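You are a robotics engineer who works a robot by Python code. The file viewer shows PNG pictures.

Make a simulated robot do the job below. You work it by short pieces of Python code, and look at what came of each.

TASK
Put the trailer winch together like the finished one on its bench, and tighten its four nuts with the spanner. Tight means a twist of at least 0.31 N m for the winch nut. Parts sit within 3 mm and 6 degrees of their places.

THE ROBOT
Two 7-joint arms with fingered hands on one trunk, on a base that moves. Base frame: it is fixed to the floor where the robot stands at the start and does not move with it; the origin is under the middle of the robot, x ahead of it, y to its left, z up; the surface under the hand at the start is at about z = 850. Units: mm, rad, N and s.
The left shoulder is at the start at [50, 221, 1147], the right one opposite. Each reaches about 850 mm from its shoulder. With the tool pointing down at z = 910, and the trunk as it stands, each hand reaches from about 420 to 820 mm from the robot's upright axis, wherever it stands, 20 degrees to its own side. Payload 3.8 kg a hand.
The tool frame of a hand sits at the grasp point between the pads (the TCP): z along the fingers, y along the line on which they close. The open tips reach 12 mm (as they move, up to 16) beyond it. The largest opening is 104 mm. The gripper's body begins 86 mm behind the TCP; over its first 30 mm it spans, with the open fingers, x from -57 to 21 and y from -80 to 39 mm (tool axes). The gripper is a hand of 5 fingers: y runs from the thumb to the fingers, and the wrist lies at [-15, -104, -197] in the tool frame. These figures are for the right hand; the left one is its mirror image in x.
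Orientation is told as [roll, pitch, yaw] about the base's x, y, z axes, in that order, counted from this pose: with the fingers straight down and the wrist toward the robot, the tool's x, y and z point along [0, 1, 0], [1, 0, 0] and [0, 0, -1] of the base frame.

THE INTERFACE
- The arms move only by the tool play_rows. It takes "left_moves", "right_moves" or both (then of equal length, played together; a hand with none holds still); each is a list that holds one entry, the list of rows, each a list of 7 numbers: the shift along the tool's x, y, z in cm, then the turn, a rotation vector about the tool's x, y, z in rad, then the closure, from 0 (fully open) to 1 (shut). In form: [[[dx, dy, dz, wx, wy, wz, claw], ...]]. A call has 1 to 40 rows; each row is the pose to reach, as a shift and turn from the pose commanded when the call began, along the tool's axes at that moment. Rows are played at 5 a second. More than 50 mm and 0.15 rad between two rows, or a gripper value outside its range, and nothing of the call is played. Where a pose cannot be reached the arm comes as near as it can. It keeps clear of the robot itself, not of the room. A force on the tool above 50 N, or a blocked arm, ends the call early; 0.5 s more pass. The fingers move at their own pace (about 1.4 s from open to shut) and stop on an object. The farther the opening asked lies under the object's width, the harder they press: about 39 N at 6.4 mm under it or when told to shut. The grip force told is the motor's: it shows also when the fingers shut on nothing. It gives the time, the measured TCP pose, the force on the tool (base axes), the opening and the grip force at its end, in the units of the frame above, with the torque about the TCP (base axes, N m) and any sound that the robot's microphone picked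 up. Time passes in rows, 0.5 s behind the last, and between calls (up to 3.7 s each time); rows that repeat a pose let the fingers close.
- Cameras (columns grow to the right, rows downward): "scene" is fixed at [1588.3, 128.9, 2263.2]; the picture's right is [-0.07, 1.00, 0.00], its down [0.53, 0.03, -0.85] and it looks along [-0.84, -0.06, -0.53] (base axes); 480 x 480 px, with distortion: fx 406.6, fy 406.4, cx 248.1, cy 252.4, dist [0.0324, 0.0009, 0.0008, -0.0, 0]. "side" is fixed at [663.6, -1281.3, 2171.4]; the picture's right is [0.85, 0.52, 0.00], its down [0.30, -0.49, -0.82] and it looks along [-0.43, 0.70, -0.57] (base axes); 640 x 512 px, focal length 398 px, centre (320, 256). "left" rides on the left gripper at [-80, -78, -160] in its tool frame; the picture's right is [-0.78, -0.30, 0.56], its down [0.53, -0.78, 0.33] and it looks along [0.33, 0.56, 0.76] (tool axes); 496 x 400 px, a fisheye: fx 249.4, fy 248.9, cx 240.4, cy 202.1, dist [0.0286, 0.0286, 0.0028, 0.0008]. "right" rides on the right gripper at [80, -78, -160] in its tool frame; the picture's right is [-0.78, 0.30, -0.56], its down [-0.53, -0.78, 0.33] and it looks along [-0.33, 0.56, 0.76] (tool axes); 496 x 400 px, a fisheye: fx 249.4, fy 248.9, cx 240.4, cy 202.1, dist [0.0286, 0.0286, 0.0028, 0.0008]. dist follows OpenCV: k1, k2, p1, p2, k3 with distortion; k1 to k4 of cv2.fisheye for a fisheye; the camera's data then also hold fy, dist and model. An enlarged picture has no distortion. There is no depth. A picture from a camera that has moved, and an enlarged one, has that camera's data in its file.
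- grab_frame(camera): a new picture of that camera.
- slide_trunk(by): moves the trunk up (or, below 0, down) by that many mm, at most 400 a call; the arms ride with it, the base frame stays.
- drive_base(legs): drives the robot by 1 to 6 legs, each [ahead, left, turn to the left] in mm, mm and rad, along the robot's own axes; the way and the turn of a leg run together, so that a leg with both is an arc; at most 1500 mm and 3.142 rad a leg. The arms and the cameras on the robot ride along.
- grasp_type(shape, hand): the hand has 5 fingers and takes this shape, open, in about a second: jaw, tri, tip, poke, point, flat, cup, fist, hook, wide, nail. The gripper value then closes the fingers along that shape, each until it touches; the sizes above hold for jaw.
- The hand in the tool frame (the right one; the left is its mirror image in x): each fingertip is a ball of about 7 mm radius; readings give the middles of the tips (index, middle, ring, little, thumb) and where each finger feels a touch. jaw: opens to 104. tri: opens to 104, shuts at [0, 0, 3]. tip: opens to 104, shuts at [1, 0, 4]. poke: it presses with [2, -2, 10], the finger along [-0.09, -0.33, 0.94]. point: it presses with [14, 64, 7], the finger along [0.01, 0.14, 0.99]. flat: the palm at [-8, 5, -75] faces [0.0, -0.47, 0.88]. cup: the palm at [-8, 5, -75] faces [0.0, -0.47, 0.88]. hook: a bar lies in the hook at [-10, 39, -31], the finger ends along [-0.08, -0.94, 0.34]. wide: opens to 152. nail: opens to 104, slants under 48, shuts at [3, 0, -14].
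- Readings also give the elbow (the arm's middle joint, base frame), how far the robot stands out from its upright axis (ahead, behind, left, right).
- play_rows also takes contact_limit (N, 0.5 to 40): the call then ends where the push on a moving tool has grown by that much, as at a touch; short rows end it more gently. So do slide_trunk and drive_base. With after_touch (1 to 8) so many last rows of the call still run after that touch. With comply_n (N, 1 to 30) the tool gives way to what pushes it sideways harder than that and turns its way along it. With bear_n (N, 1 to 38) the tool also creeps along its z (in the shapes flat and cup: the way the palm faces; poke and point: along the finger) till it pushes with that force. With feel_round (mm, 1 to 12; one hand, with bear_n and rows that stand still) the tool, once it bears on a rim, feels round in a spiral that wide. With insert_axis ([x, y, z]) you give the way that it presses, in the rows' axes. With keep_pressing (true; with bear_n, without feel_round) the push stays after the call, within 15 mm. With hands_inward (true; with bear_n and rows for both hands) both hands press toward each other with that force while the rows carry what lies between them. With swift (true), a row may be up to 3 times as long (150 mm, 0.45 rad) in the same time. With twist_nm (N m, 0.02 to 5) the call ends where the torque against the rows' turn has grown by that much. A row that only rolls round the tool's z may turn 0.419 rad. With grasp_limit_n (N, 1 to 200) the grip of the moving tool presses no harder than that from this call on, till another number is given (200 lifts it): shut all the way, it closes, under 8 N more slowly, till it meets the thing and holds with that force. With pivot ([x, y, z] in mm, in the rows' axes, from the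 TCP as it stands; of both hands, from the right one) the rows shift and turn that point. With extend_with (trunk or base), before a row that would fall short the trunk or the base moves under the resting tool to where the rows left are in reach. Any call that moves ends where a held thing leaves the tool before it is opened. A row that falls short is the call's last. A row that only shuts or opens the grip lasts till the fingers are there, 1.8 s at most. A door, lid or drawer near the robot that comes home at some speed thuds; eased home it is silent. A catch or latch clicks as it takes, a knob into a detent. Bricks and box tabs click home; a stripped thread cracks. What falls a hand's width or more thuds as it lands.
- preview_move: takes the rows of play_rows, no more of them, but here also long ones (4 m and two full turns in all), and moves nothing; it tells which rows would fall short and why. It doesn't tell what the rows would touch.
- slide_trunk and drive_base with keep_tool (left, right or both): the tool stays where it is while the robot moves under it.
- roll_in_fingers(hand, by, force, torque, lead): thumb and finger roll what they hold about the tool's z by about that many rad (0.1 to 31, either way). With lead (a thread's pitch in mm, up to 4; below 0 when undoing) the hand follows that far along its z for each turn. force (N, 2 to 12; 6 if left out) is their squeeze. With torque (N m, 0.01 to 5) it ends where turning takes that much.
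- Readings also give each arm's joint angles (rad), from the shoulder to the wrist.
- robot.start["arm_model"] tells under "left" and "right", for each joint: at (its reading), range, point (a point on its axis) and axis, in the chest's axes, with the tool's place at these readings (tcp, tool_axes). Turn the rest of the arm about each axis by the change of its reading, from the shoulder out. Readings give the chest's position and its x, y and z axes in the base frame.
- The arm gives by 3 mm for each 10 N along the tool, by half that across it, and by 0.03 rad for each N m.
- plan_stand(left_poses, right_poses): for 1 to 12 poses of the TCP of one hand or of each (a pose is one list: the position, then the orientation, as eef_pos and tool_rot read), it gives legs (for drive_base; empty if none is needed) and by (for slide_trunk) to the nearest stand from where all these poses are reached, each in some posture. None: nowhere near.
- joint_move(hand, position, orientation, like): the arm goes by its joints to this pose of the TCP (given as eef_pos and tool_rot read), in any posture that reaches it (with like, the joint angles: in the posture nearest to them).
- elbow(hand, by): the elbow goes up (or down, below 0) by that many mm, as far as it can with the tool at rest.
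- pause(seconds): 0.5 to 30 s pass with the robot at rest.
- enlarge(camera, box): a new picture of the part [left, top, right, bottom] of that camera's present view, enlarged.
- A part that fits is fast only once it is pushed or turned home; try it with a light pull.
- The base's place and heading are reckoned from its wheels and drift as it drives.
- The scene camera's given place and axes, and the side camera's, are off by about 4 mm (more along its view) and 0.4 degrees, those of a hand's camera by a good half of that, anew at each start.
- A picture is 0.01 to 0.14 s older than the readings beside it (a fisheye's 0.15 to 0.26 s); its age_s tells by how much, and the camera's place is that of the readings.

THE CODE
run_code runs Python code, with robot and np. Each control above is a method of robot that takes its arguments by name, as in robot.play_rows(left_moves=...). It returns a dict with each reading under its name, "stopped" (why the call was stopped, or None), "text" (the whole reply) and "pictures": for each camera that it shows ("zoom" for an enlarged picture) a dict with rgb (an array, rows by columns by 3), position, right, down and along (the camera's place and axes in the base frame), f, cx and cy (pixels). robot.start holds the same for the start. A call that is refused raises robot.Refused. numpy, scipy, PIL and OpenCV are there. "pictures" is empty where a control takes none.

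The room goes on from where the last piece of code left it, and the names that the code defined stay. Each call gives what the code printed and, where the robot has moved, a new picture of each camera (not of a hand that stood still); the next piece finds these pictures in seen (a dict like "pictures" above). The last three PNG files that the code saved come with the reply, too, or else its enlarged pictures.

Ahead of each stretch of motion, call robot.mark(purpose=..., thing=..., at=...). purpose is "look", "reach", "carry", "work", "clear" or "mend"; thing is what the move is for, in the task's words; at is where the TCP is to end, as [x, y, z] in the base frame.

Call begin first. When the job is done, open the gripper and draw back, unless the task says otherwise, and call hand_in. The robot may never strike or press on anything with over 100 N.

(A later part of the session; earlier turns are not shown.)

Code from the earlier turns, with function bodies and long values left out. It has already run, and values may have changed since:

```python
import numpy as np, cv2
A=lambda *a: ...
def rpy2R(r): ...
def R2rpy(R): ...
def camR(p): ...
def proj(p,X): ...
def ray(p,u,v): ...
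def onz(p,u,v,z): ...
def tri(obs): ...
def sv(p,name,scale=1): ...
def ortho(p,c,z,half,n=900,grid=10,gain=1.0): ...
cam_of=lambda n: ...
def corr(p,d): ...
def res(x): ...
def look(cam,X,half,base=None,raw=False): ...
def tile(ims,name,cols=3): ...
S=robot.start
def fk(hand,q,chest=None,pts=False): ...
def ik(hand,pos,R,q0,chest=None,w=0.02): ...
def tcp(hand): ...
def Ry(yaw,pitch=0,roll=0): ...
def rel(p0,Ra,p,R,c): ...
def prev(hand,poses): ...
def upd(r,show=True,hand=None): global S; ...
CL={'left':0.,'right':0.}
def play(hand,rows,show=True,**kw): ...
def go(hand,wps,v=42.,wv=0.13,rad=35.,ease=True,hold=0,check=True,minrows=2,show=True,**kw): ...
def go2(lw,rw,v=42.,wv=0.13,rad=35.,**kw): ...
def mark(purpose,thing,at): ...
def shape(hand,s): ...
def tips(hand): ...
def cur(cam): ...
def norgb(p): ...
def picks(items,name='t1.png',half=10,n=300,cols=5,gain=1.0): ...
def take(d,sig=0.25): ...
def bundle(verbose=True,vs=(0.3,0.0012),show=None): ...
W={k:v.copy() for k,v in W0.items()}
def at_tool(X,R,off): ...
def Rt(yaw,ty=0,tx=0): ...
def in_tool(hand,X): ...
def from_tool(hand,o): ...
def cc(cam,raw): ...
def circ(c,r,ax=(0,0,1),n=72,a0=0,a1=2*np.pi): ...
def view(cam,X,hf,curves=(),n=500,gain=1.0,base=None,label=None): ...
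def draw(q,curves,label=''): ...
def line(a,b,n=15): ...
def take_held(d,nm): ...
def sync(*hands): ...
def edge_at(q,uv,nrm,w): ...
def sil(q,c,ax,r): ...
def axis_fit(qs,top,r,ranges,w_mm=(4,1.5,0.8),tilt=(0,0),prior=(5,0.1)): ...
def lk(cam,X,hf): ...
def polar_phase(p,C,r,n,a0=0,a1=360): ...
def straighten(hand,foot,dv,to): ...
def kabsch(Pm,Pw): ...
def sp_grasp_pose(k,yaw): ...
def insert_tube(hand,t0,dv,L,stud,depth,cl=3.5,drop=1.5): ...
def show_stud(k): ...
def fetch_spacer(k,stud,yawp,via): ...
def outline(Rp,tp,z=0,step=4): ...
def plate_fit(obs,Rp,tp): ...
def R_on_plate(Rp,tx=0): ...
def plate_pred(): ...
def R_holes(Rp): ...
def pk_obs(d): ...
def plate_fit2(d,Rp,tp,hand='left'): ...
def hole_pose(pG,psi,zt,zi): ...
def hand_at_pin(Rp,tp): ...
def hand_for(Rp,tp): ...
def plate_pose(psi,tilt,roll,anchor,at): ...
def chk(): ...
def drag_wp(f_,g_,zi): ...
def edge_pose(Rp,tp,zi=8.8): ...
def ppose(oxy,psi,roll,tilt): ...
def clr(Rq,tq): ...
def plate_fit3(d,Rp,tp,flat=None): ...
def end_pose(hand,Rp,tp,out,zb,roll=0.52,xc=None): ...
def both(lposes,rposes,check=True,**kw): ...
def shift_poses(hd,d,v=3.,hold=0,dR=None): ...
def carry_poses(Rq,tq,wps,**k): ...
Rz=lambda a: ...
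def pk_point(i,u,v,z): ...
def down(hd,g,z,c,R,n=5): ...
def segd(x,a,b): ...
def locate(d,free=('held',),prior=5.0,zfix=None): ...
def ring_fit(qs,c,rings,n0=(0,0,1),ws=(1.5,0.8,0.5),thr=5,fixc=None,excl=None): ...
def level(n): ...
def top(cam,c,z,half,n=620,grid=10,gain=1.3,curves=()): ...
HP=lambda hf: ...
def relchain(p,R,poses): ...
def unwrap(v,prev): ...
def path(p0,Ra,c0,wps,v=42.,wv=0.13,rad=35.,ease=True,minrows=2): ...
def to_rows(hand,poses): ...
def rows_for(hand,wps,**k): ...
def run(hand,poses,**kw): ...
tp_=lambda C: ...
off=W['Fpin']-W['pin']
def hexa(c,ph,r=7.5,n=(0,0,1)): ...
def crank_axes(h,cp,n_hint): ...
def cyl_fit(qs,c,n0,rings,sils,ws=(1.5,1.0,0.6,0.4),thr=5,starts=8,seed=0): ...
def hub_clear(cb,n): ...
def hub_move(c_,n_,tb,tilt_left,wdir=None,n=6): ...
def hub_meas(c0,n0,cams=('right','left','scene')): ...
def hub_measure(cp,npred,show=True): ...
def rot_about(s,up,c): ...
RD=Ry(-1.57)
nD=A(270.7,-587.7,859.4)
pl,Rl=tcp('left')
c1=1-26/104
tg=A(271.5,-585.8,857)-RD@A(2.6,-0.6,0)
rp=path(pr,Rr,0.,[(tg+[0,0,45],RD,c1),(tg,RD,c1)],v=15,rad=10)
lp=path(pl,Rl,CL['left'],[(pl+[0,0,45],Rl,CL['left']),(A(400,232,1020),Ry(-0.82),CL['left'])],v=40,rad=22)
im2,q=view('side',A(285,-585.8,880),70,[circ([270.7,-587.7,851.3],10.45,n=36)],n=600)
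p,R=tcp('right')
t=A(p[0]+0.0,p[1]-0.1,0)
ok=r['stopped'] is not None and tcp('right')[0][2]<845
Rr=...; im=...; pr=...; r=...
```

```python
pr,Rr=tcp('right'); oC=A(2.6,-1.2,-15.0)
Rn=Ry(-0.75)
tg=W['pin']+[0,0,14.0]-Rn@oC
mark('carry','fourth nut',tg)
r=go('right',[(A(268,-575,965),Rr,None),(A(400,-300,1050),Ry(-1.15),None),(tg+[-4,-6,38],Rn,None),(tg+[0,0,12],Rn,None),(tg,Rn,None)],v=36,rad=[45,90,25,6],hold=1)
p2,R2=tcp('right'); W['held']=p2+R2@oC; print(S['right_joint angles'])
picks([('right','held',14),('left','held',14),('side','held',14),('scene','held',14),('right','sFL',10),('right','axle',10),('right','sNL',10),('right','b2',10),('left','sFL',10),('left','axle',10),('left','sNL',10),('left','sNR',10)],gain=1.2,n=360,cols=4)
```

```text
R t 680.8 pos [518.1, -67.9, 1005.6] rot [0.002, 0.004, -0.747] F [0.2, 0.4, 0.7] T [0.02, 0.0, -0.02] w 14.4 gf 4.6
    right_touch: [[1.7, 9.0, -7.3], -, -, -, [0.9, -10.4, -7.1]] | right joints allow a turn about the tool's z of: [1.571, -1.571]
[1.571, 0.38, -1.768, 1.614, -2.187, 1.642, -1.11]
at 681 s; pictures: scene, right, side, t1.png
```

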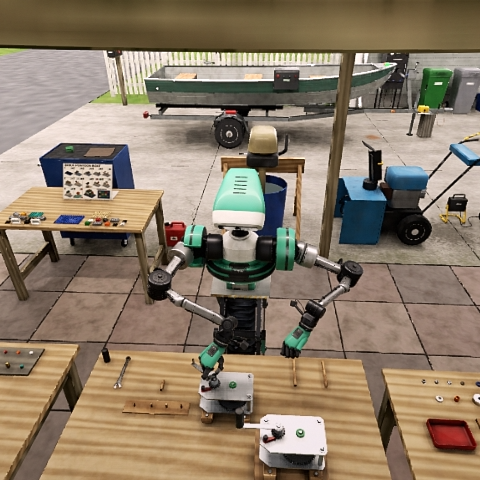

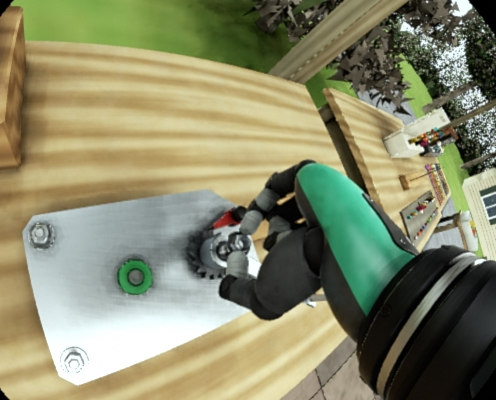

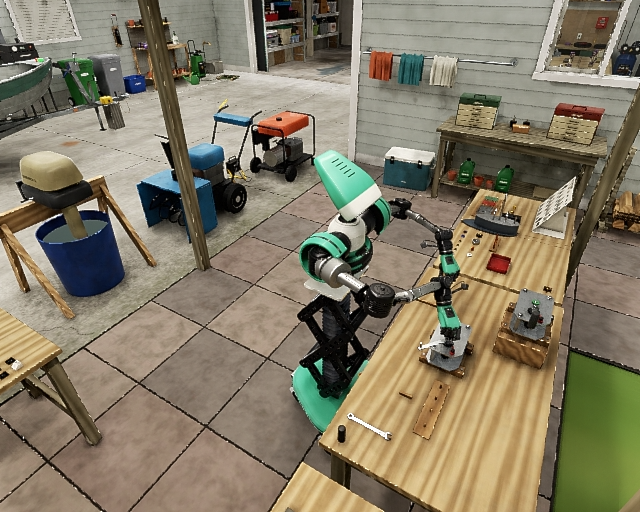

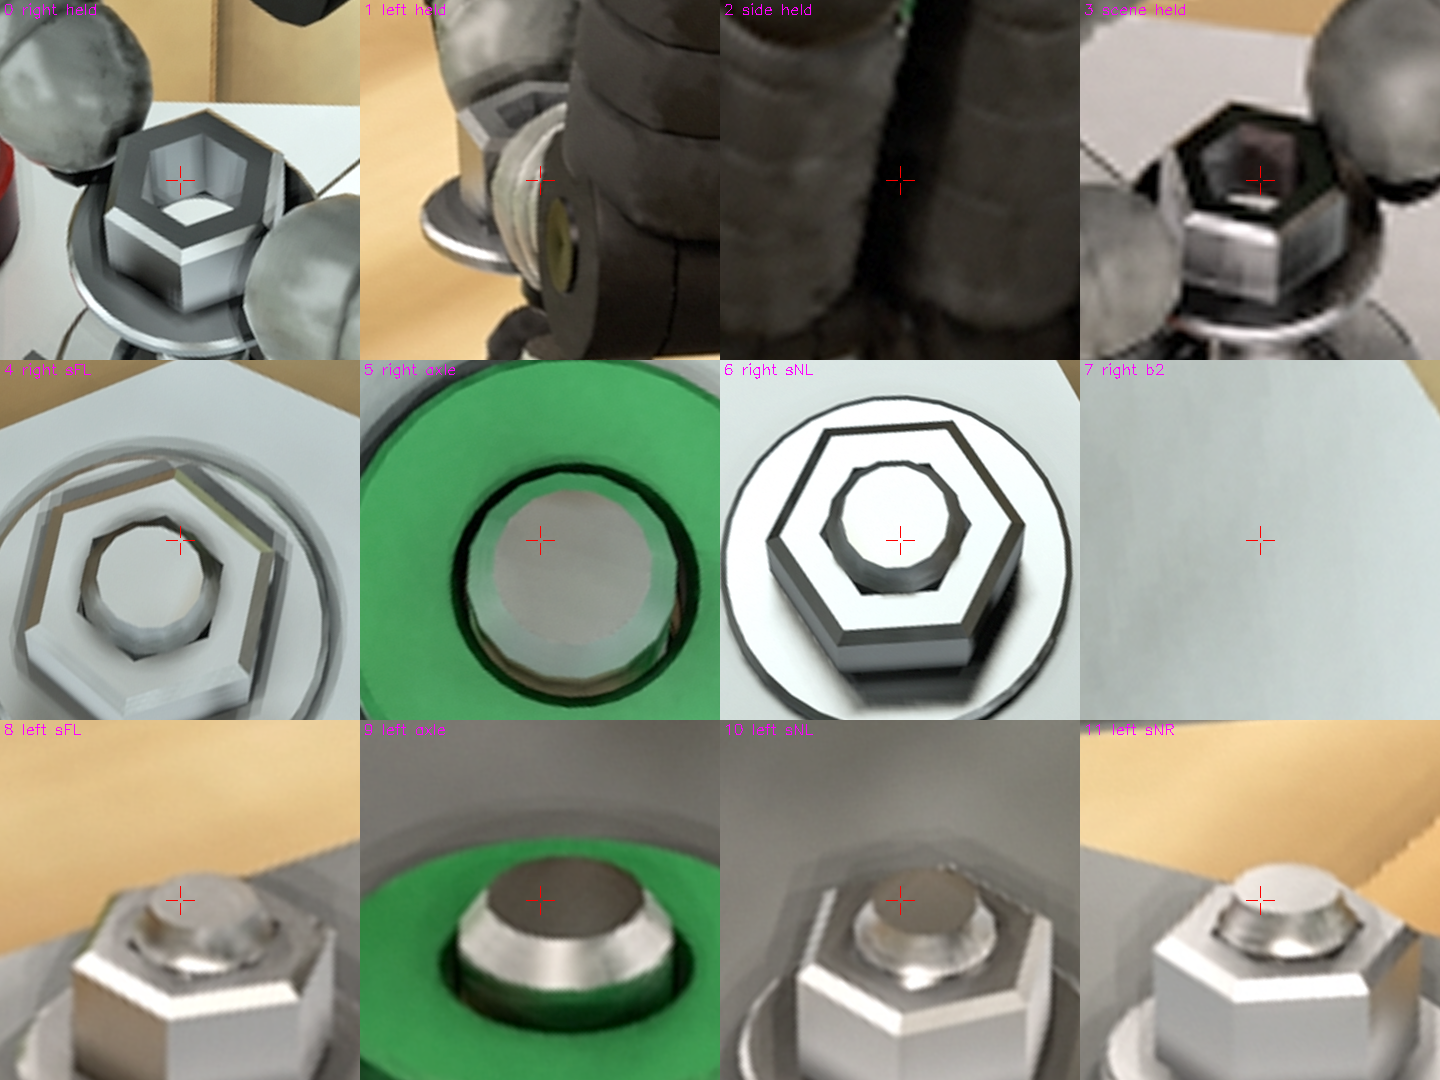

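```python
locate({0:(195,180),3:(1252,163),4:(150,576),5:(573,568),6:(896,515),8:(203,899),9:(566,897),10:(925,901),11:(1287,887)})
hn=W['held']; ims=[];qs=[]
for c in ['right','left','scene']:
    im,q=view(c,hn-[0,0,13],26,[circ(hn-[0,0,8.1],10.45,n=36),circ(hn,7,n=24),circ(W['pin'],3,n=16),circ(W['pin']-[0,0,12.3],4.0,n=16)],n=520,gain=1.2); ims.append(im); qs.append(q)
tile(ims,'t1.png',3); print(W['pin']-hn)
```

```text
left view [-0.86 -0.11  0.57] [ 2.41  0.65 -0.95]
right view [ 1.32 -2.66 -1.07] [ 0.37 -0.92 -1.11]
res(sigma) [0.3 0.3 0.1 0.5 0.3 0.5 0.4 0.5 0.2]
held [ 519.64  -65.85 1023.35] moved [ 0.63 -0.61  2.74]
[ -0.88   0.54 -17.58]
at 681 s; pictures: t1.png
```

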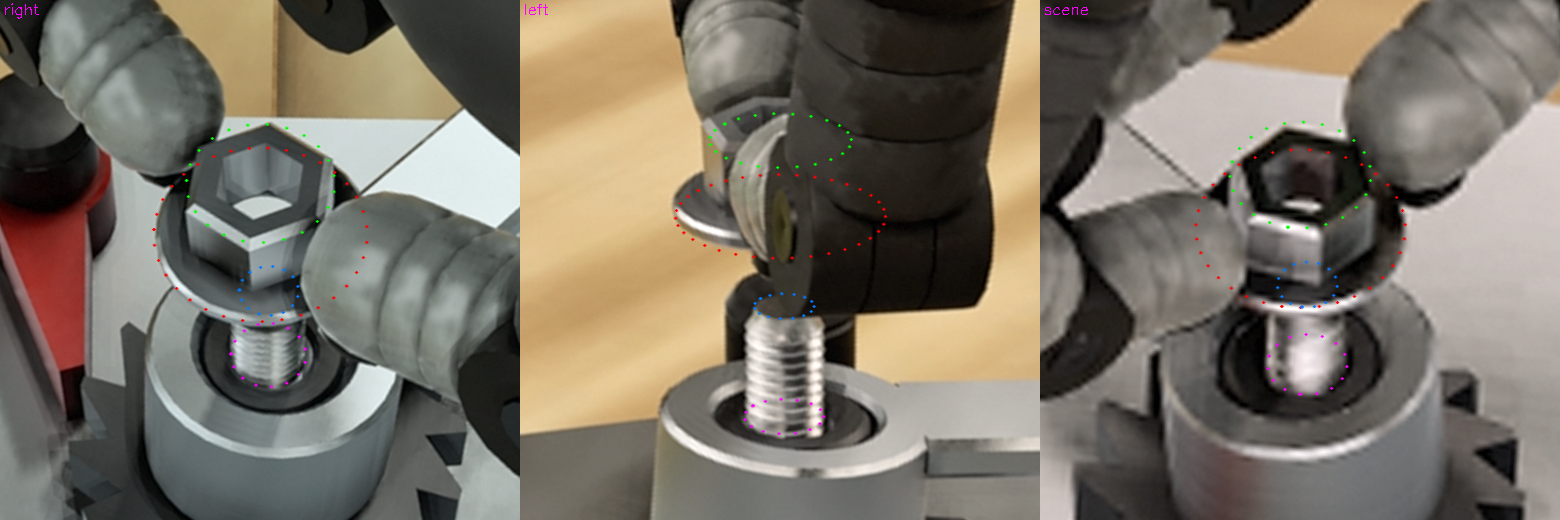

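```python
p,R=tcp('right'); d=A(-1.2,0.7,0)
mark('carry','fourth nut',p+d+[0,0,-16.5])
r=go('right',[(p+d+[0,0,-3],None,1.0),(p+d+[0,0,-16.8],None,1.0)],v=2.2,rad=1,contact_limit=2.0,hold=1)
print(S['right_fingertips'])
hn=A(W['pin'][0],W['pin'][1],1007.8); ims=[]; print(1024.3+(tcp('right')[0]-p)[2])
for c in ['right','left','scene']:
    im,q=view(c,hn-[0,0,6],20,[circ(hn-[0,0,8.1],10.45,n=36),circ(hn,7,n=24),circ(W['pin'],3,n=16)],n=520,gain=1.2); ims.append(im)
tile(ims,'t1.png',3); print(hn)
```

```text
R t 683.4 pos [517.5, -67.5, 992.2] rot [0.004, 0.005, -0.75] F [-0.1, -1.0, 0.7] T [-0.03, 0.01, -0.02] w 14.5 gf 4.9
STOPPED: stopped in row 10 (right hand): the force on the tool changed by as much as was asked; the commanded pose now lies on the row's line, as far along as the tool got
    right_touch: [[2.4, 10.5, -7.0], -, -, -, [0.8, -11.1, -6.6]] | right joints allow a turn about the tool's z of: [1.571, -1.571] | stopped in row 10 (right hand): the force on the tool changed by as much as was asked; the commanded pose now lies on the row's line, as far along as the tool got
[[3.0, 13.6, -14.6], [-8.8, -2.5, -57.2], [-24.8, -6.3, -64.0], [-36.9, -6.4, -69.5], [2.7, -16.7, -15.8]]
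1010.9
[ 518.76  -65.32 1007.8 ]
at 683 s; pictures: scene, right, side, t1.png
```

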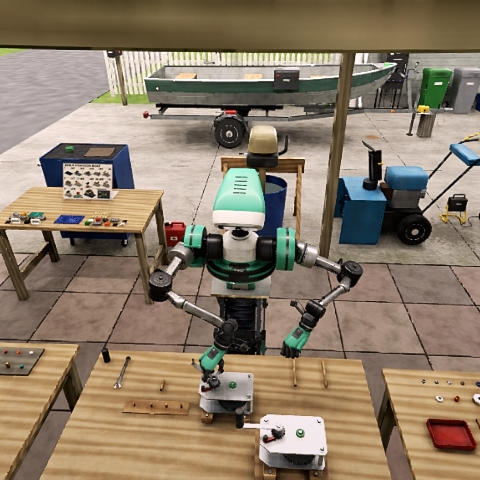

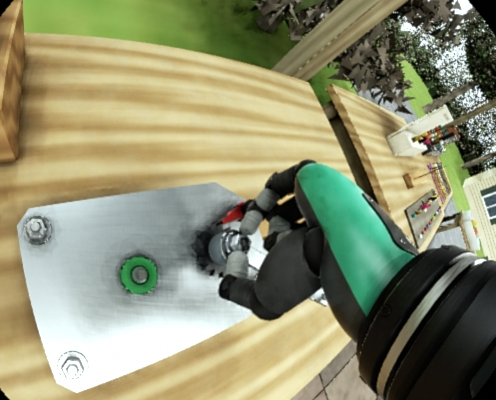

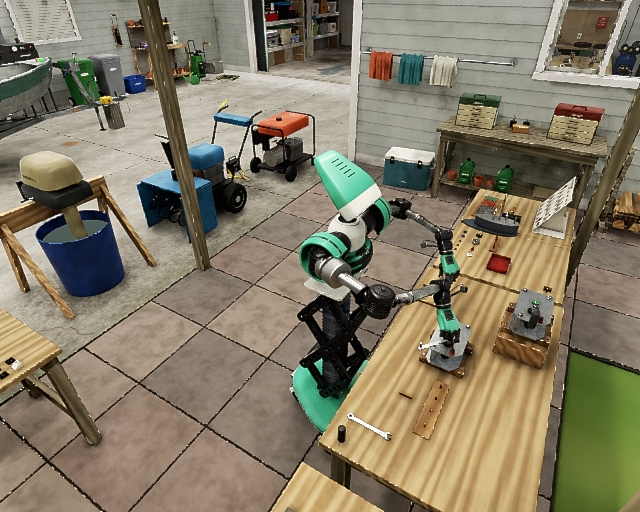

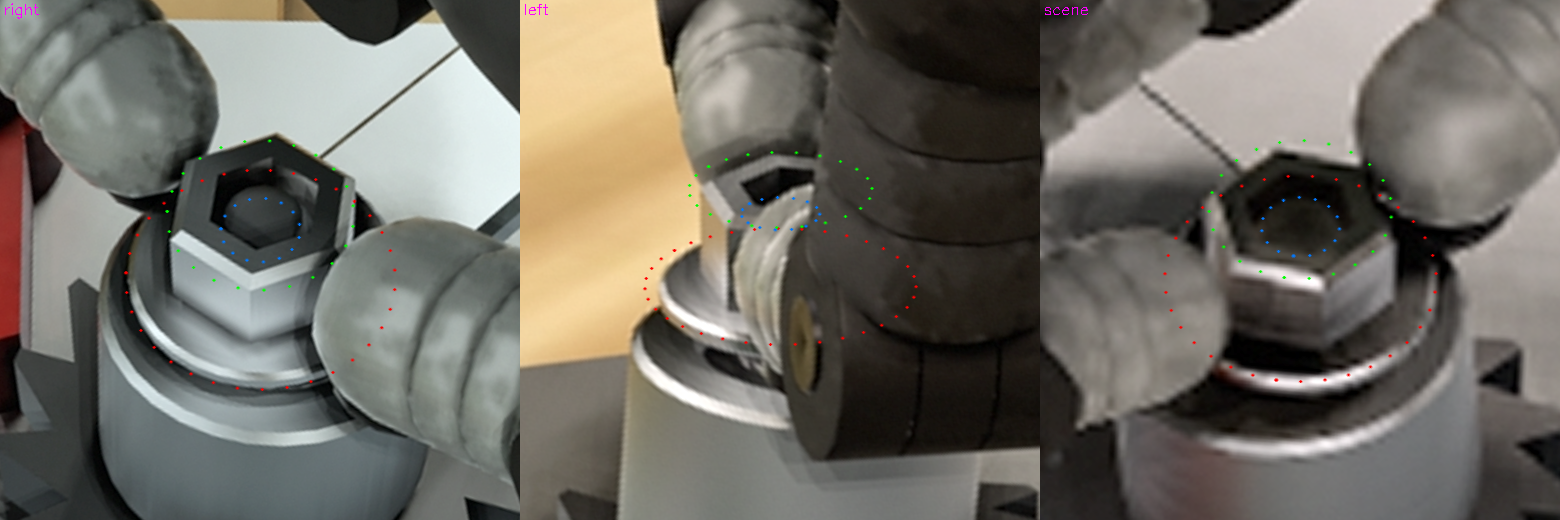

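```python
p,R=tcp('right')
mark('work','fourth nut',p+[0,0,-5])
r=robot.roll_in_fingers(hand='right',by=26,force=5,lead=1.2,torque=0.035); upd(r,True,'right'); print(S['right_fingertips'])
hn=A(W['pin'][0],W['pin'][1],1003.2); ims=[]
for c in ['right','left','scene']:
    im,q=view(c,hn-[0,0,6],22,[circ(hn-[0,0,8.1],10.45,n=36),circ(hn,7,n=24),circ(W['pin'],3,n=16)],n=520,gain=1.2); ims.append(im)
tile(ims,'t1.png',3); print(hn)
```

```text
R t 742.7 pos [517.4, -67.2, 988.5] rot [0.004, 0.005, -0.75] F [1.1, -0.8, -0.5] T [-0.01, -0.02, 0.01] w 22.4 gf 0.0
    fingers rolled: 20.141 | strokes: 30
[[3.0, 18.9, -12.9], [-8.6, -2.9, -49.5], [-25.0, -7.1, -57.4], [-35.3, -6.9, -63.3], [4.4, -19.5, -15.0]]
[ 518.76  -65.32 1003.2 ]
at 743 s; pictures: scene, right, side, t1.png
```

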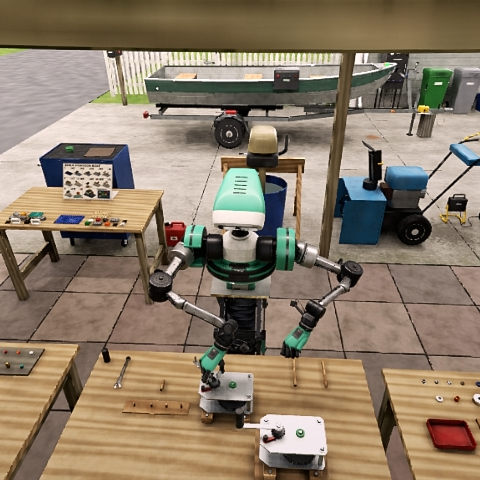

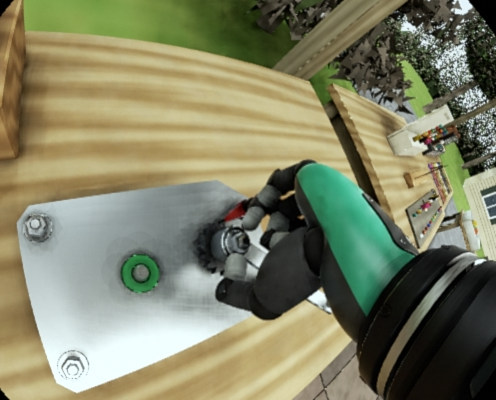

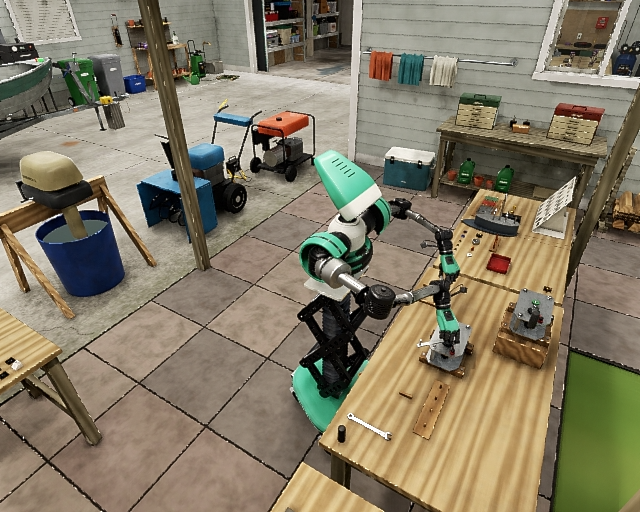

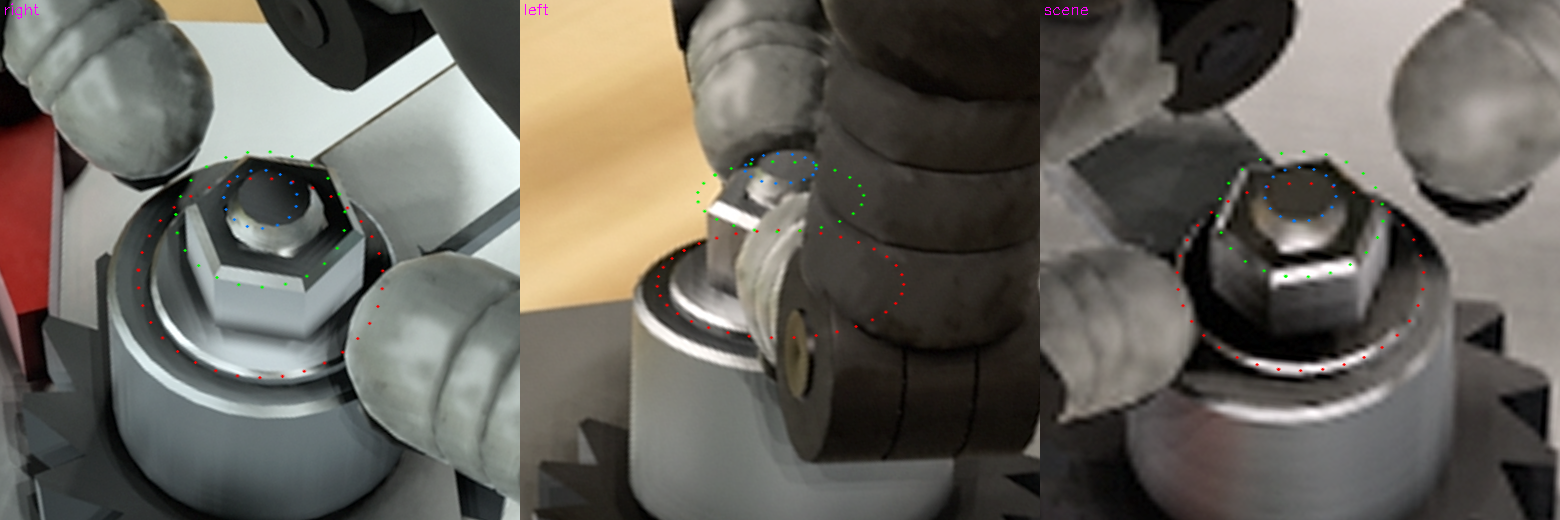

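```python
p,R=tcp('right')
mark('work','fourth nut',p+[0,0,-0.6])
r=robot.roll_in_fingers(hand='right',by=4.5,force=6,lead=1.2,torque=0.03); upd(r,True,'right'); print(S['right_fingertips'])
ims=[]
for c in ['right','left','scene']:
    im,q=view(c,hn-[0,0,6],22,[circ(hn-[0,0,8.1],10.45,n=36),circ(hn,7,n=24),circ(W['pin'],3,n=16)],n=520,gain=1.2); ims.append(im)
tile(ims,'t1.png',3)
```

```text
R t 749.9 pos [517.4, -67.2, 988.2] rot [0.004, 0.005, -0.75] F [0.0, -0.6, -0.3] T [0.03, 0.03, 0.01] w 19.4 gf 0.0
STOPPED: the twist at the wrist rose to the torque asked for
    left_mean force: [0.27, -0.09, 0.04] | right_mean force: [0.61, -0.63, 0.78] | fingers rolled: 1.344 | strokes: 2 | stopped: the twist at the wrist rose to the torque asked for
[[3.5, 17.2, -14.2], [-9.2, -3.3, -46.3], [-25.1, -6.7, -53.8], [-35.8, -7.1, -60.8], [2.8, -17.2, -14.4]]
at 750 s; pictures: scene, right, side, t1.png
```

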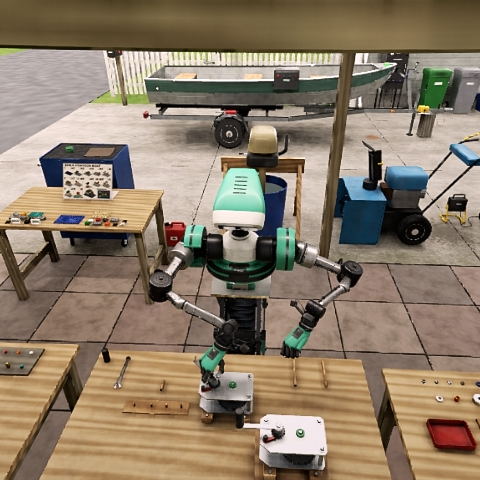

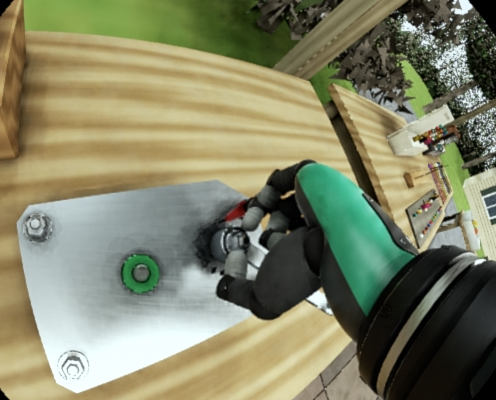

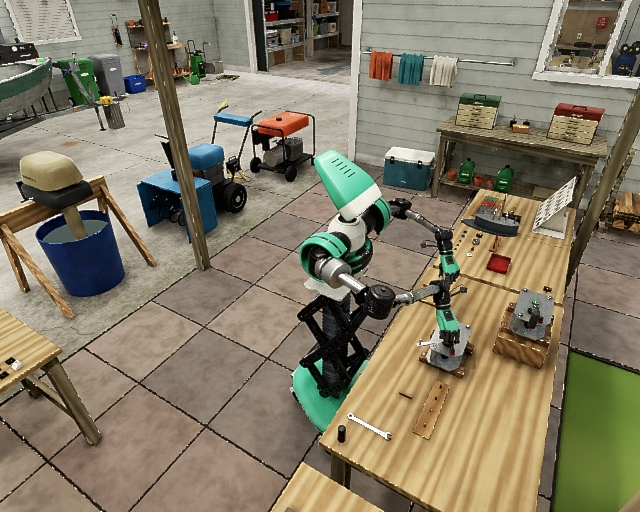

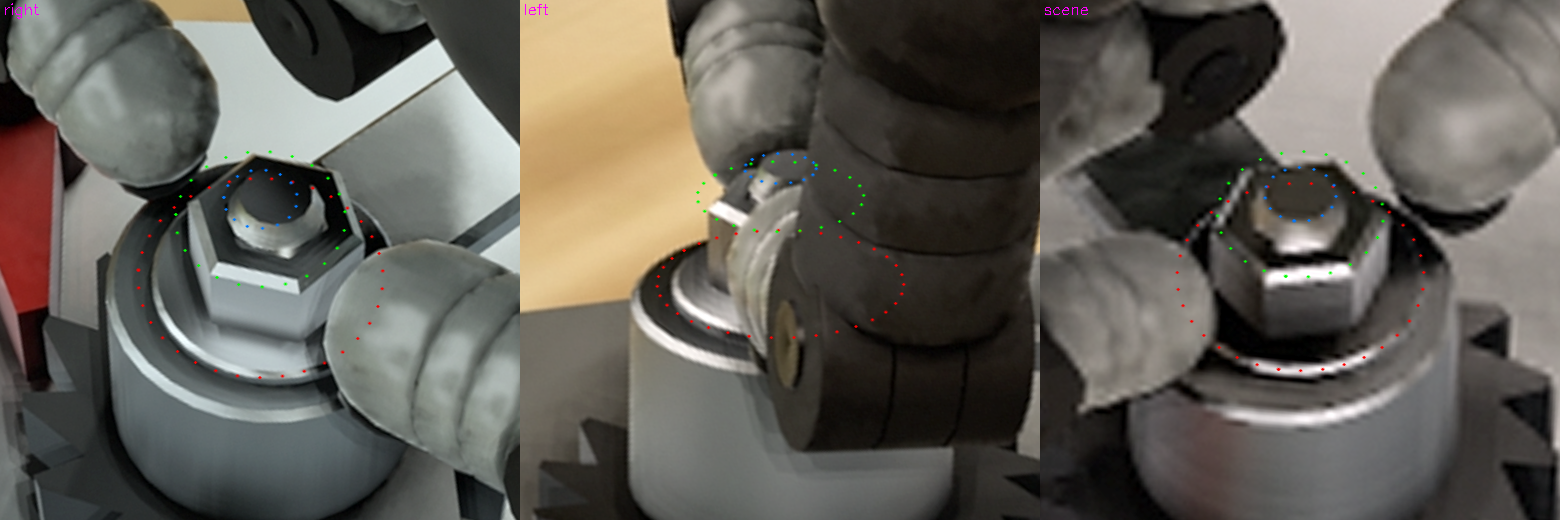

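```python
print(off); th0=np.radians(-89.4); u0=A(np.cos(th0),np.sin(th0),0)
gp=A(W['pin'][0],W['pin'][1],992.8)+124.3*u0+off
ims=[];qs=[]
for c in ['scene','side','left']:
    im,q=view(c,gp+[0,0,30],52,[circ(gp,13,n=36),circ(gp+[0,0,68.3],13,n=36)],n=560,gain=1.6); ims.append(im); qs.append(q)
g0=A(319.4,-583.8,849.7)
for c in ['scene','side']:
    im,q=view(c,g0+[0,0,30],52,[circ(g0,13,n=36),circ(g0+[0,0,68.3],13,n=36)],n=560,gain=1.6); ims.append(im); qs.append(q)
tile(ims,'t1.png',3); print(gp)
```

```text
[257.62 242.78  99.31]
[ 777.68   53.17 1092.11]
at 750 s; pictures: t1.png
```

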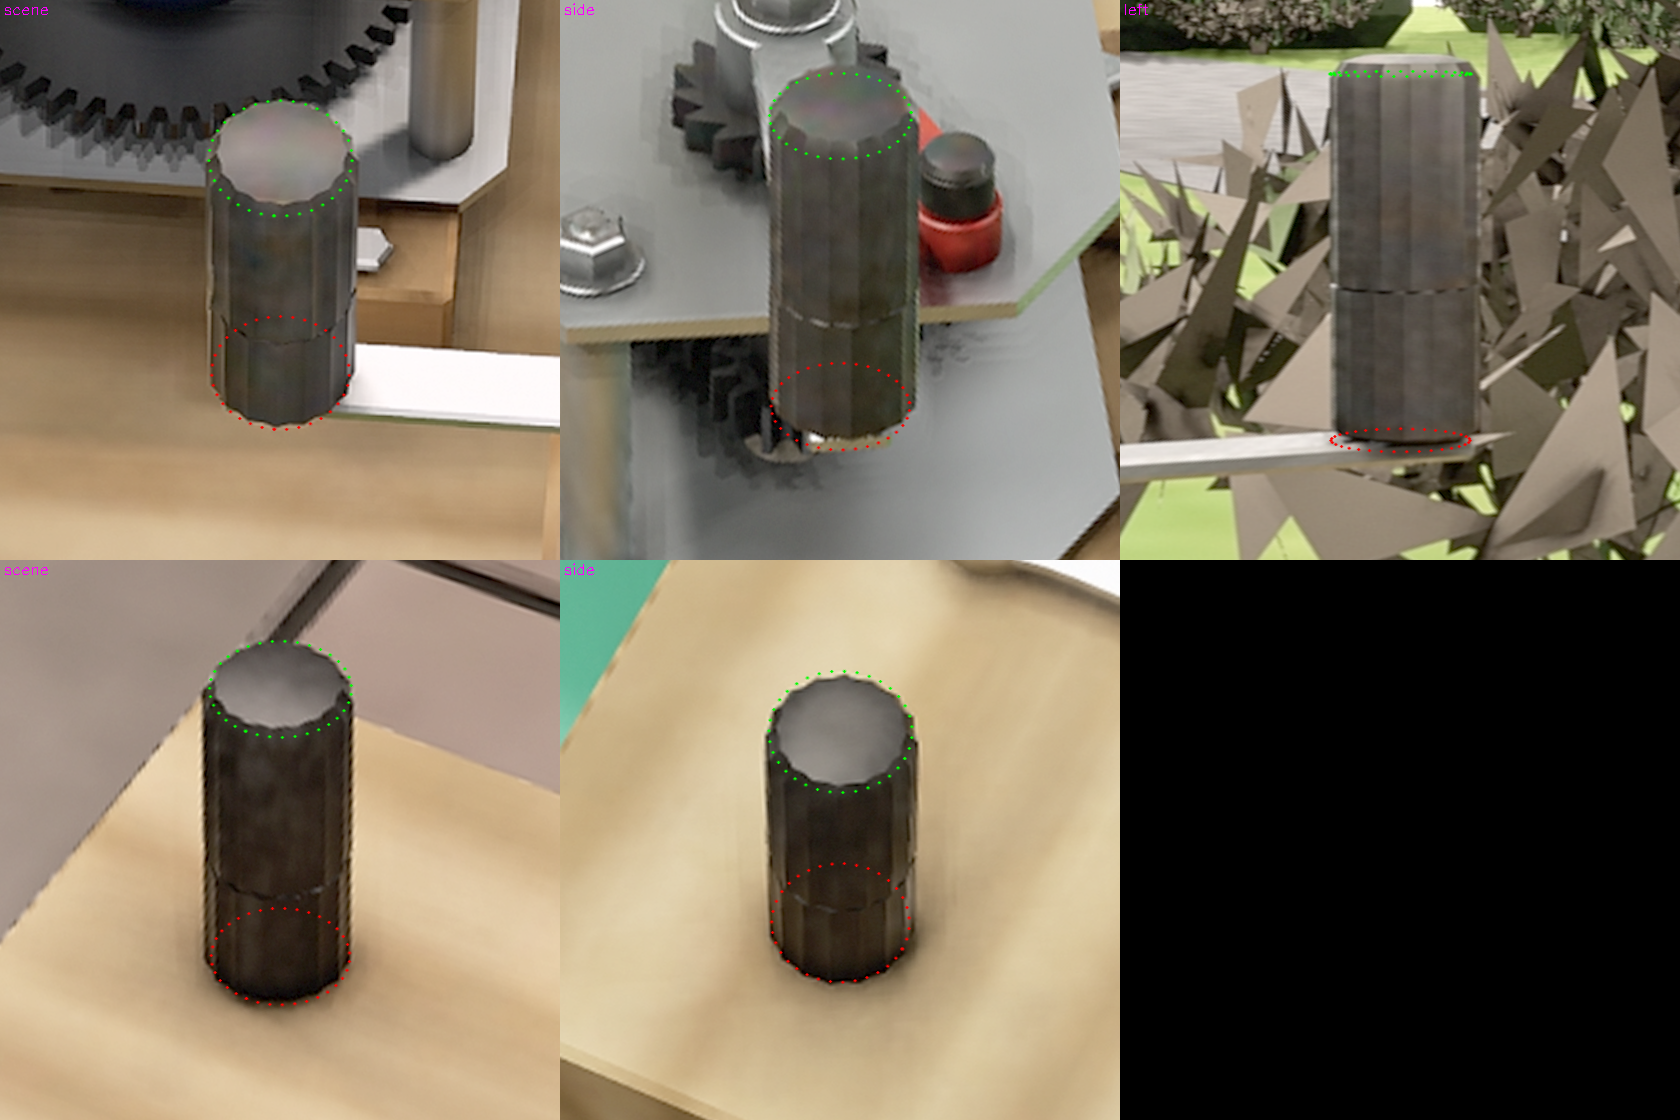

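```python
p,R=tcp('right'); c1=1-26/104; CL['right']=c1
RG=Ry(-1.3); gT=A(320.5,-582,918.7)
tg=A(gT[0],gT[1],965)
mark('reach','grip',tg)
ps=[(p+[0,0,1],R,c1)]+path(p+[0,0,1],R,c1,[(p+[0,0,62],R,c1),(A(430,-290,1055),Ry(-1.0),c1),(tg+[0,5,30],RG,c1),(tg,RG,c1)],v=42,rad=[30,90,22])
r=run('right',ps)
shape('right','tri')
W['gtop']=A(319.4,-583.8,918.7); W['cpin']=A(434,-156,1018)
picks([('right','gtop',20),('side','gtop',20),('scene','gtop',20),('side','cpin',14),('scene','cpin',14),('left','cpin',14),('left','pin',10),('left','axle',10)],gain=1.5,n=360,cols=4)
```

```text
R t 754.0 pos [320.3, -583.1, 966.2] rot [0.004, -0.006, -1.298] F [0.6, 0.2, -0.1] T [-0.01, 0.0, 0.0] w 26.5 gf 0.1
    right joints allow a turn about the tool's z of: [5.061, -1.047]
right tri [[7.6, 57.4, 4.5], [-8.9, 54.0, 3.9], [-25.3, -7.6, -55.1], [-35.5, -8.3, -60.7], [1.0, -58.2, 1.8]] 94.2
left cpin not in view
at 756 s; pictures: scene, right, side, t1.png
```

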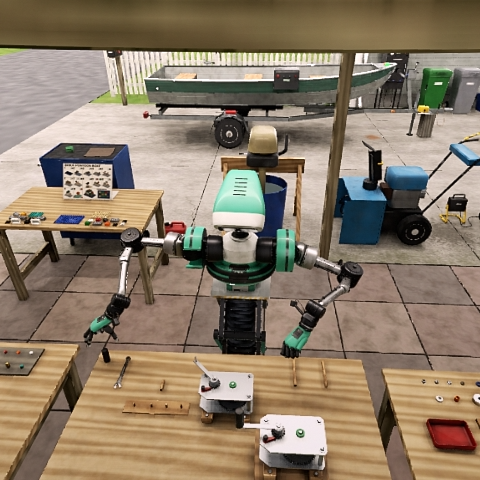

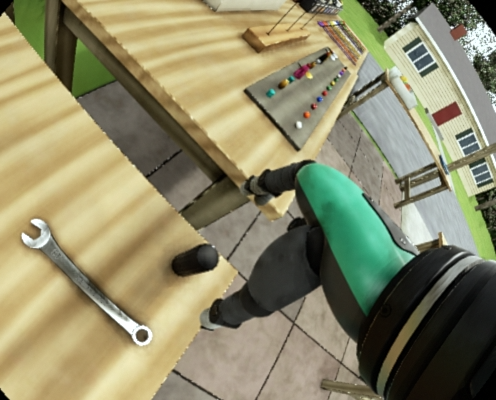

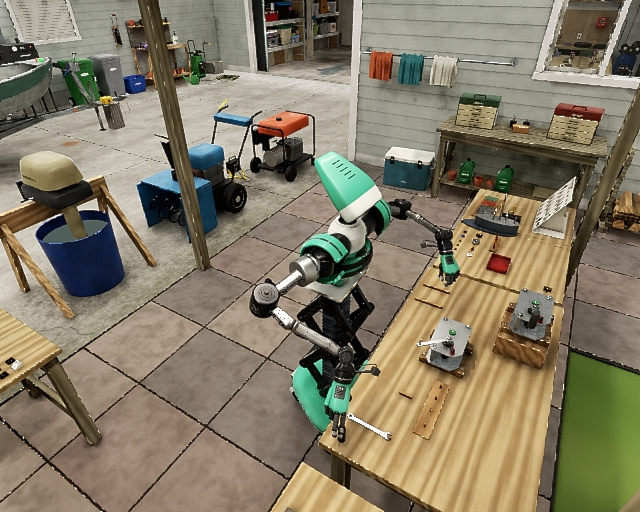

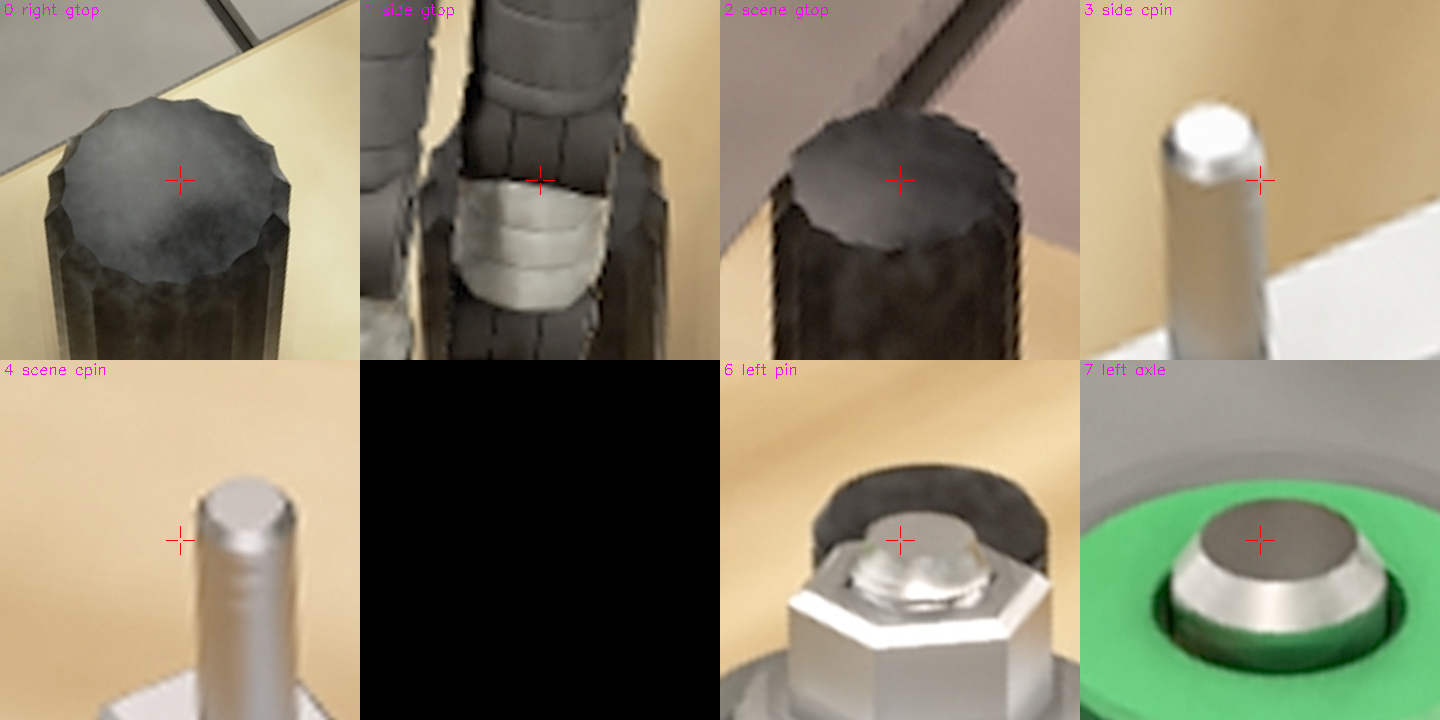

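```python
gR=pk_point(0,169,190,918.7); print('grip top in the hand view',gR, pk_point(2,902,178,918.7))
locate({3:(1212,129),4:(246,503)},free=('cpin',),prior=15)
d=W['cpin']-W['pin']; print(np.degrees(np.arctan2(d[1],d[0])),np.hypot(d[0],d[1]))
raw=look('right',A(385,-490,853),120,None,raw=True)
im=ortho(cc('right',raw),(385,-490),853.5,100,1300,10,1.3)[:,450:850]
raw2=look('side',A(385,-490,853),120,None,raw=True)
im2=ortho(cc('side',raw2),(385,-490),853.5,100,1300,10,1.3)[:,450:850]
sv(np.rot90(np.hstack([im,im2]),-1).copy(),'t1.png')
ims=[]
for c in ['right','side','scene']:
    for X in (A(315,-491,854),A(380,-491,853),A(450,-490,853)):
        im,q=view(c,X,32,[],n=440,gain=1.3); ims.append(im)
tile(ims,'t2.png',3)
```

```text
grip top in the hand view [ 321.09 -583.32  918.7 ] [ 319.01 -583.77  918.7 ]
res(sigma) [0.1 0.1]
cpin [ 429.35 -151.83 1018.54] moved [-4.65  4.17  0.54]
-135.94499942854952 124.41220772908589
at 761 s; pictures: t1.png, t2.png
```

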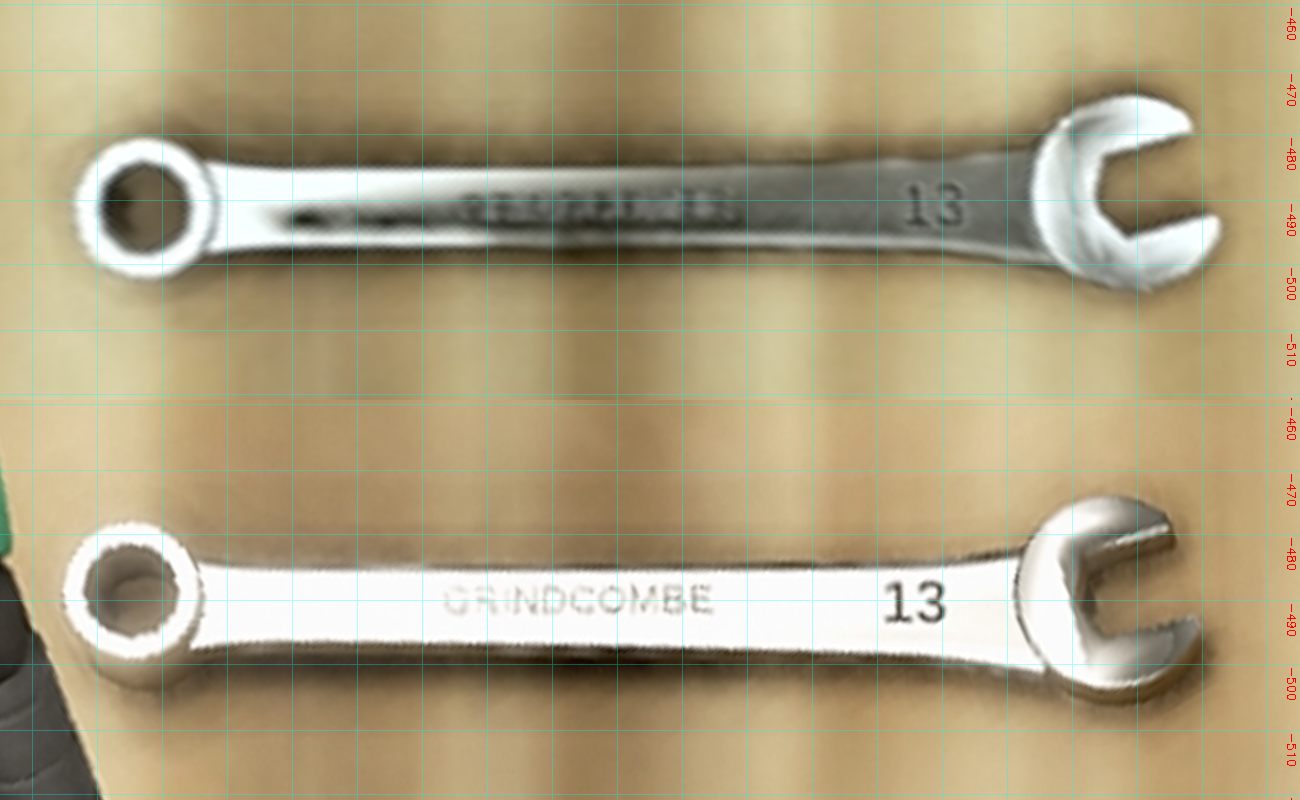

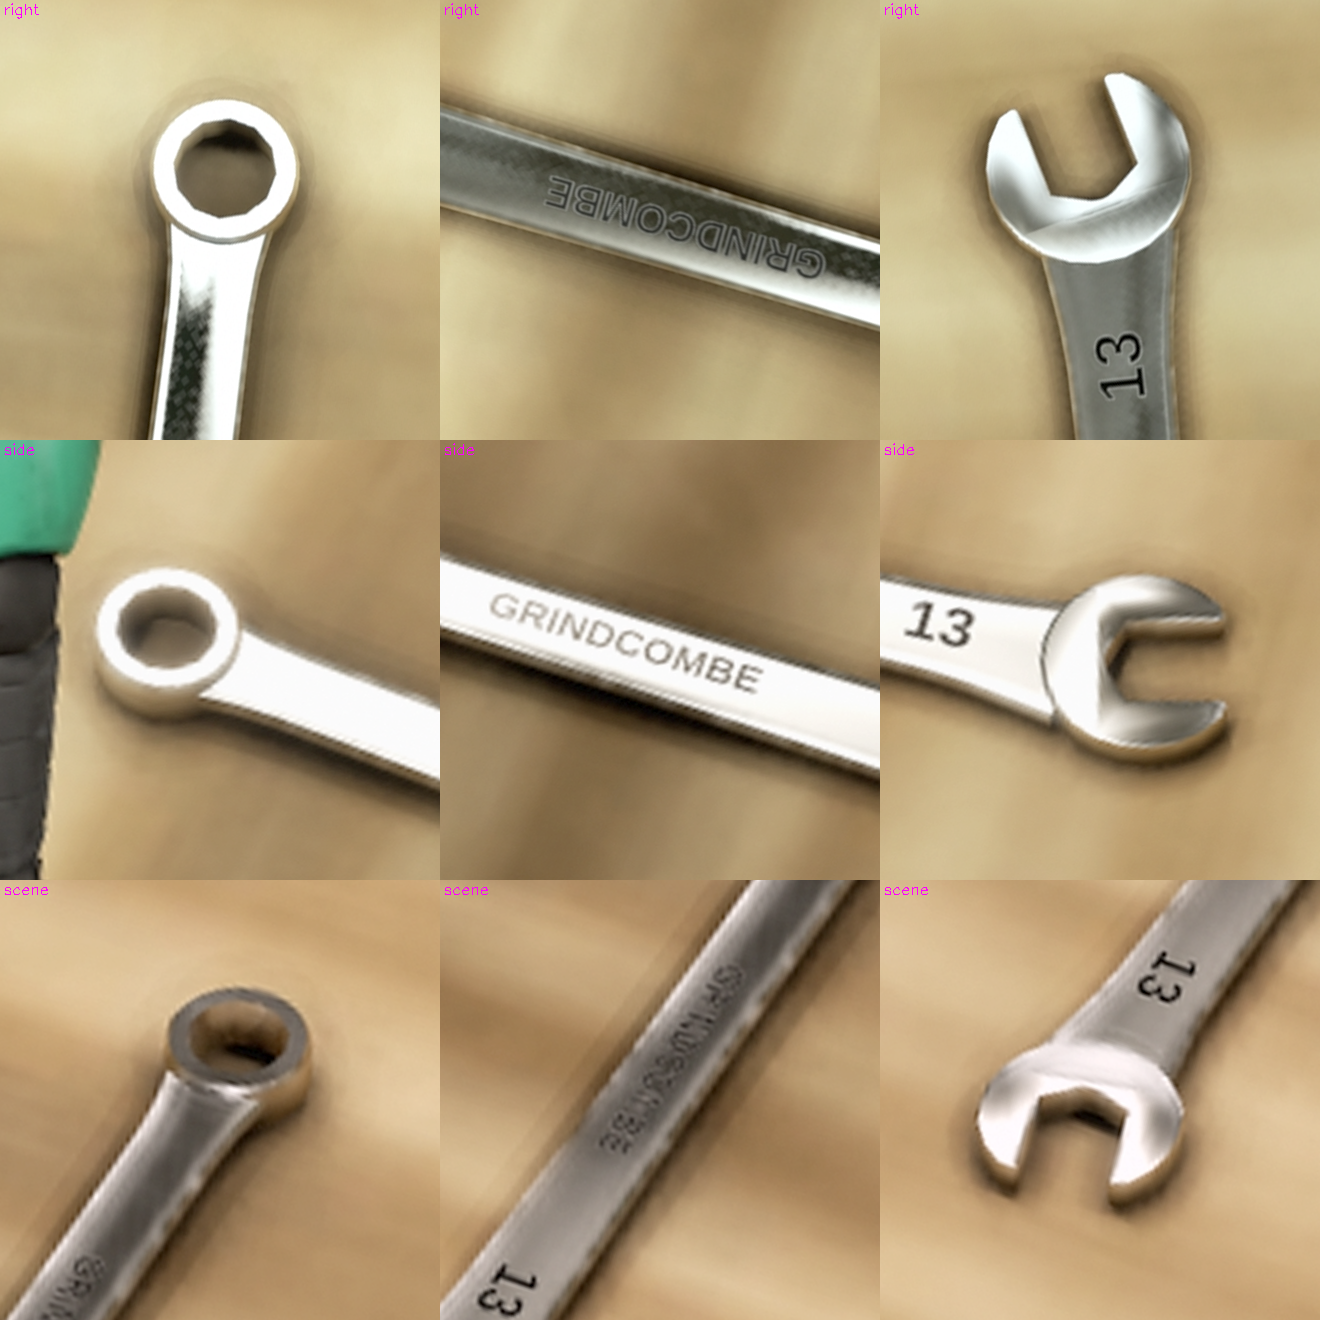

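```python
sync('right'); p,R=tcp('right'); print(p)
tg=A(320.8,-583.3,903)-RG@A(0,0.6,0); c2=1-48/104
mark('reach','grip',tg)
r=go('right',[(tg+[0,0,32],RG,1-58/104),(tg,RG,c2)],v=11,rad=5,contact_limit=4,hold=1)
T=tips('right'); ims=[]; print(S['right_fingertips'])
for c in ['right','scene','side']:
    im,q=view(c,A(320,-583.5,903),42,[],n=500,gain=1.5)
    ims.append(draw(q,[circ(T[i],7,ax=T[i]-q['position'],n=36) for i in (0,1,4)]+[circ(A(tg[0],tg[1],918.7)+RG@A(0,0.6,0),12,n=30)],c))
tile(ims,'t1.png',3)
```

```text
[ 320.81 -583.46  966.65]
R t 766.4 pos [319.2, -581.8, 902.9] rot [-0.003, 0.004, -1.3] F [-0.6, 0.1, -1.0] T [-0.02, 0.04, -0.01] w 48.6 gf 0.1
    right joints allow a turn about the tool's z of: [5.061, -0.873]
[[9.2, 30.7, 3.9], [-9.1, 30.7, 4.5], [-25.3, -7.6, -55.1], [-35.9, -8.3, -62.1], [-0.9, -32.2, 2.3]]
at 766 s; pictures: scene, right, side, t1.png
```

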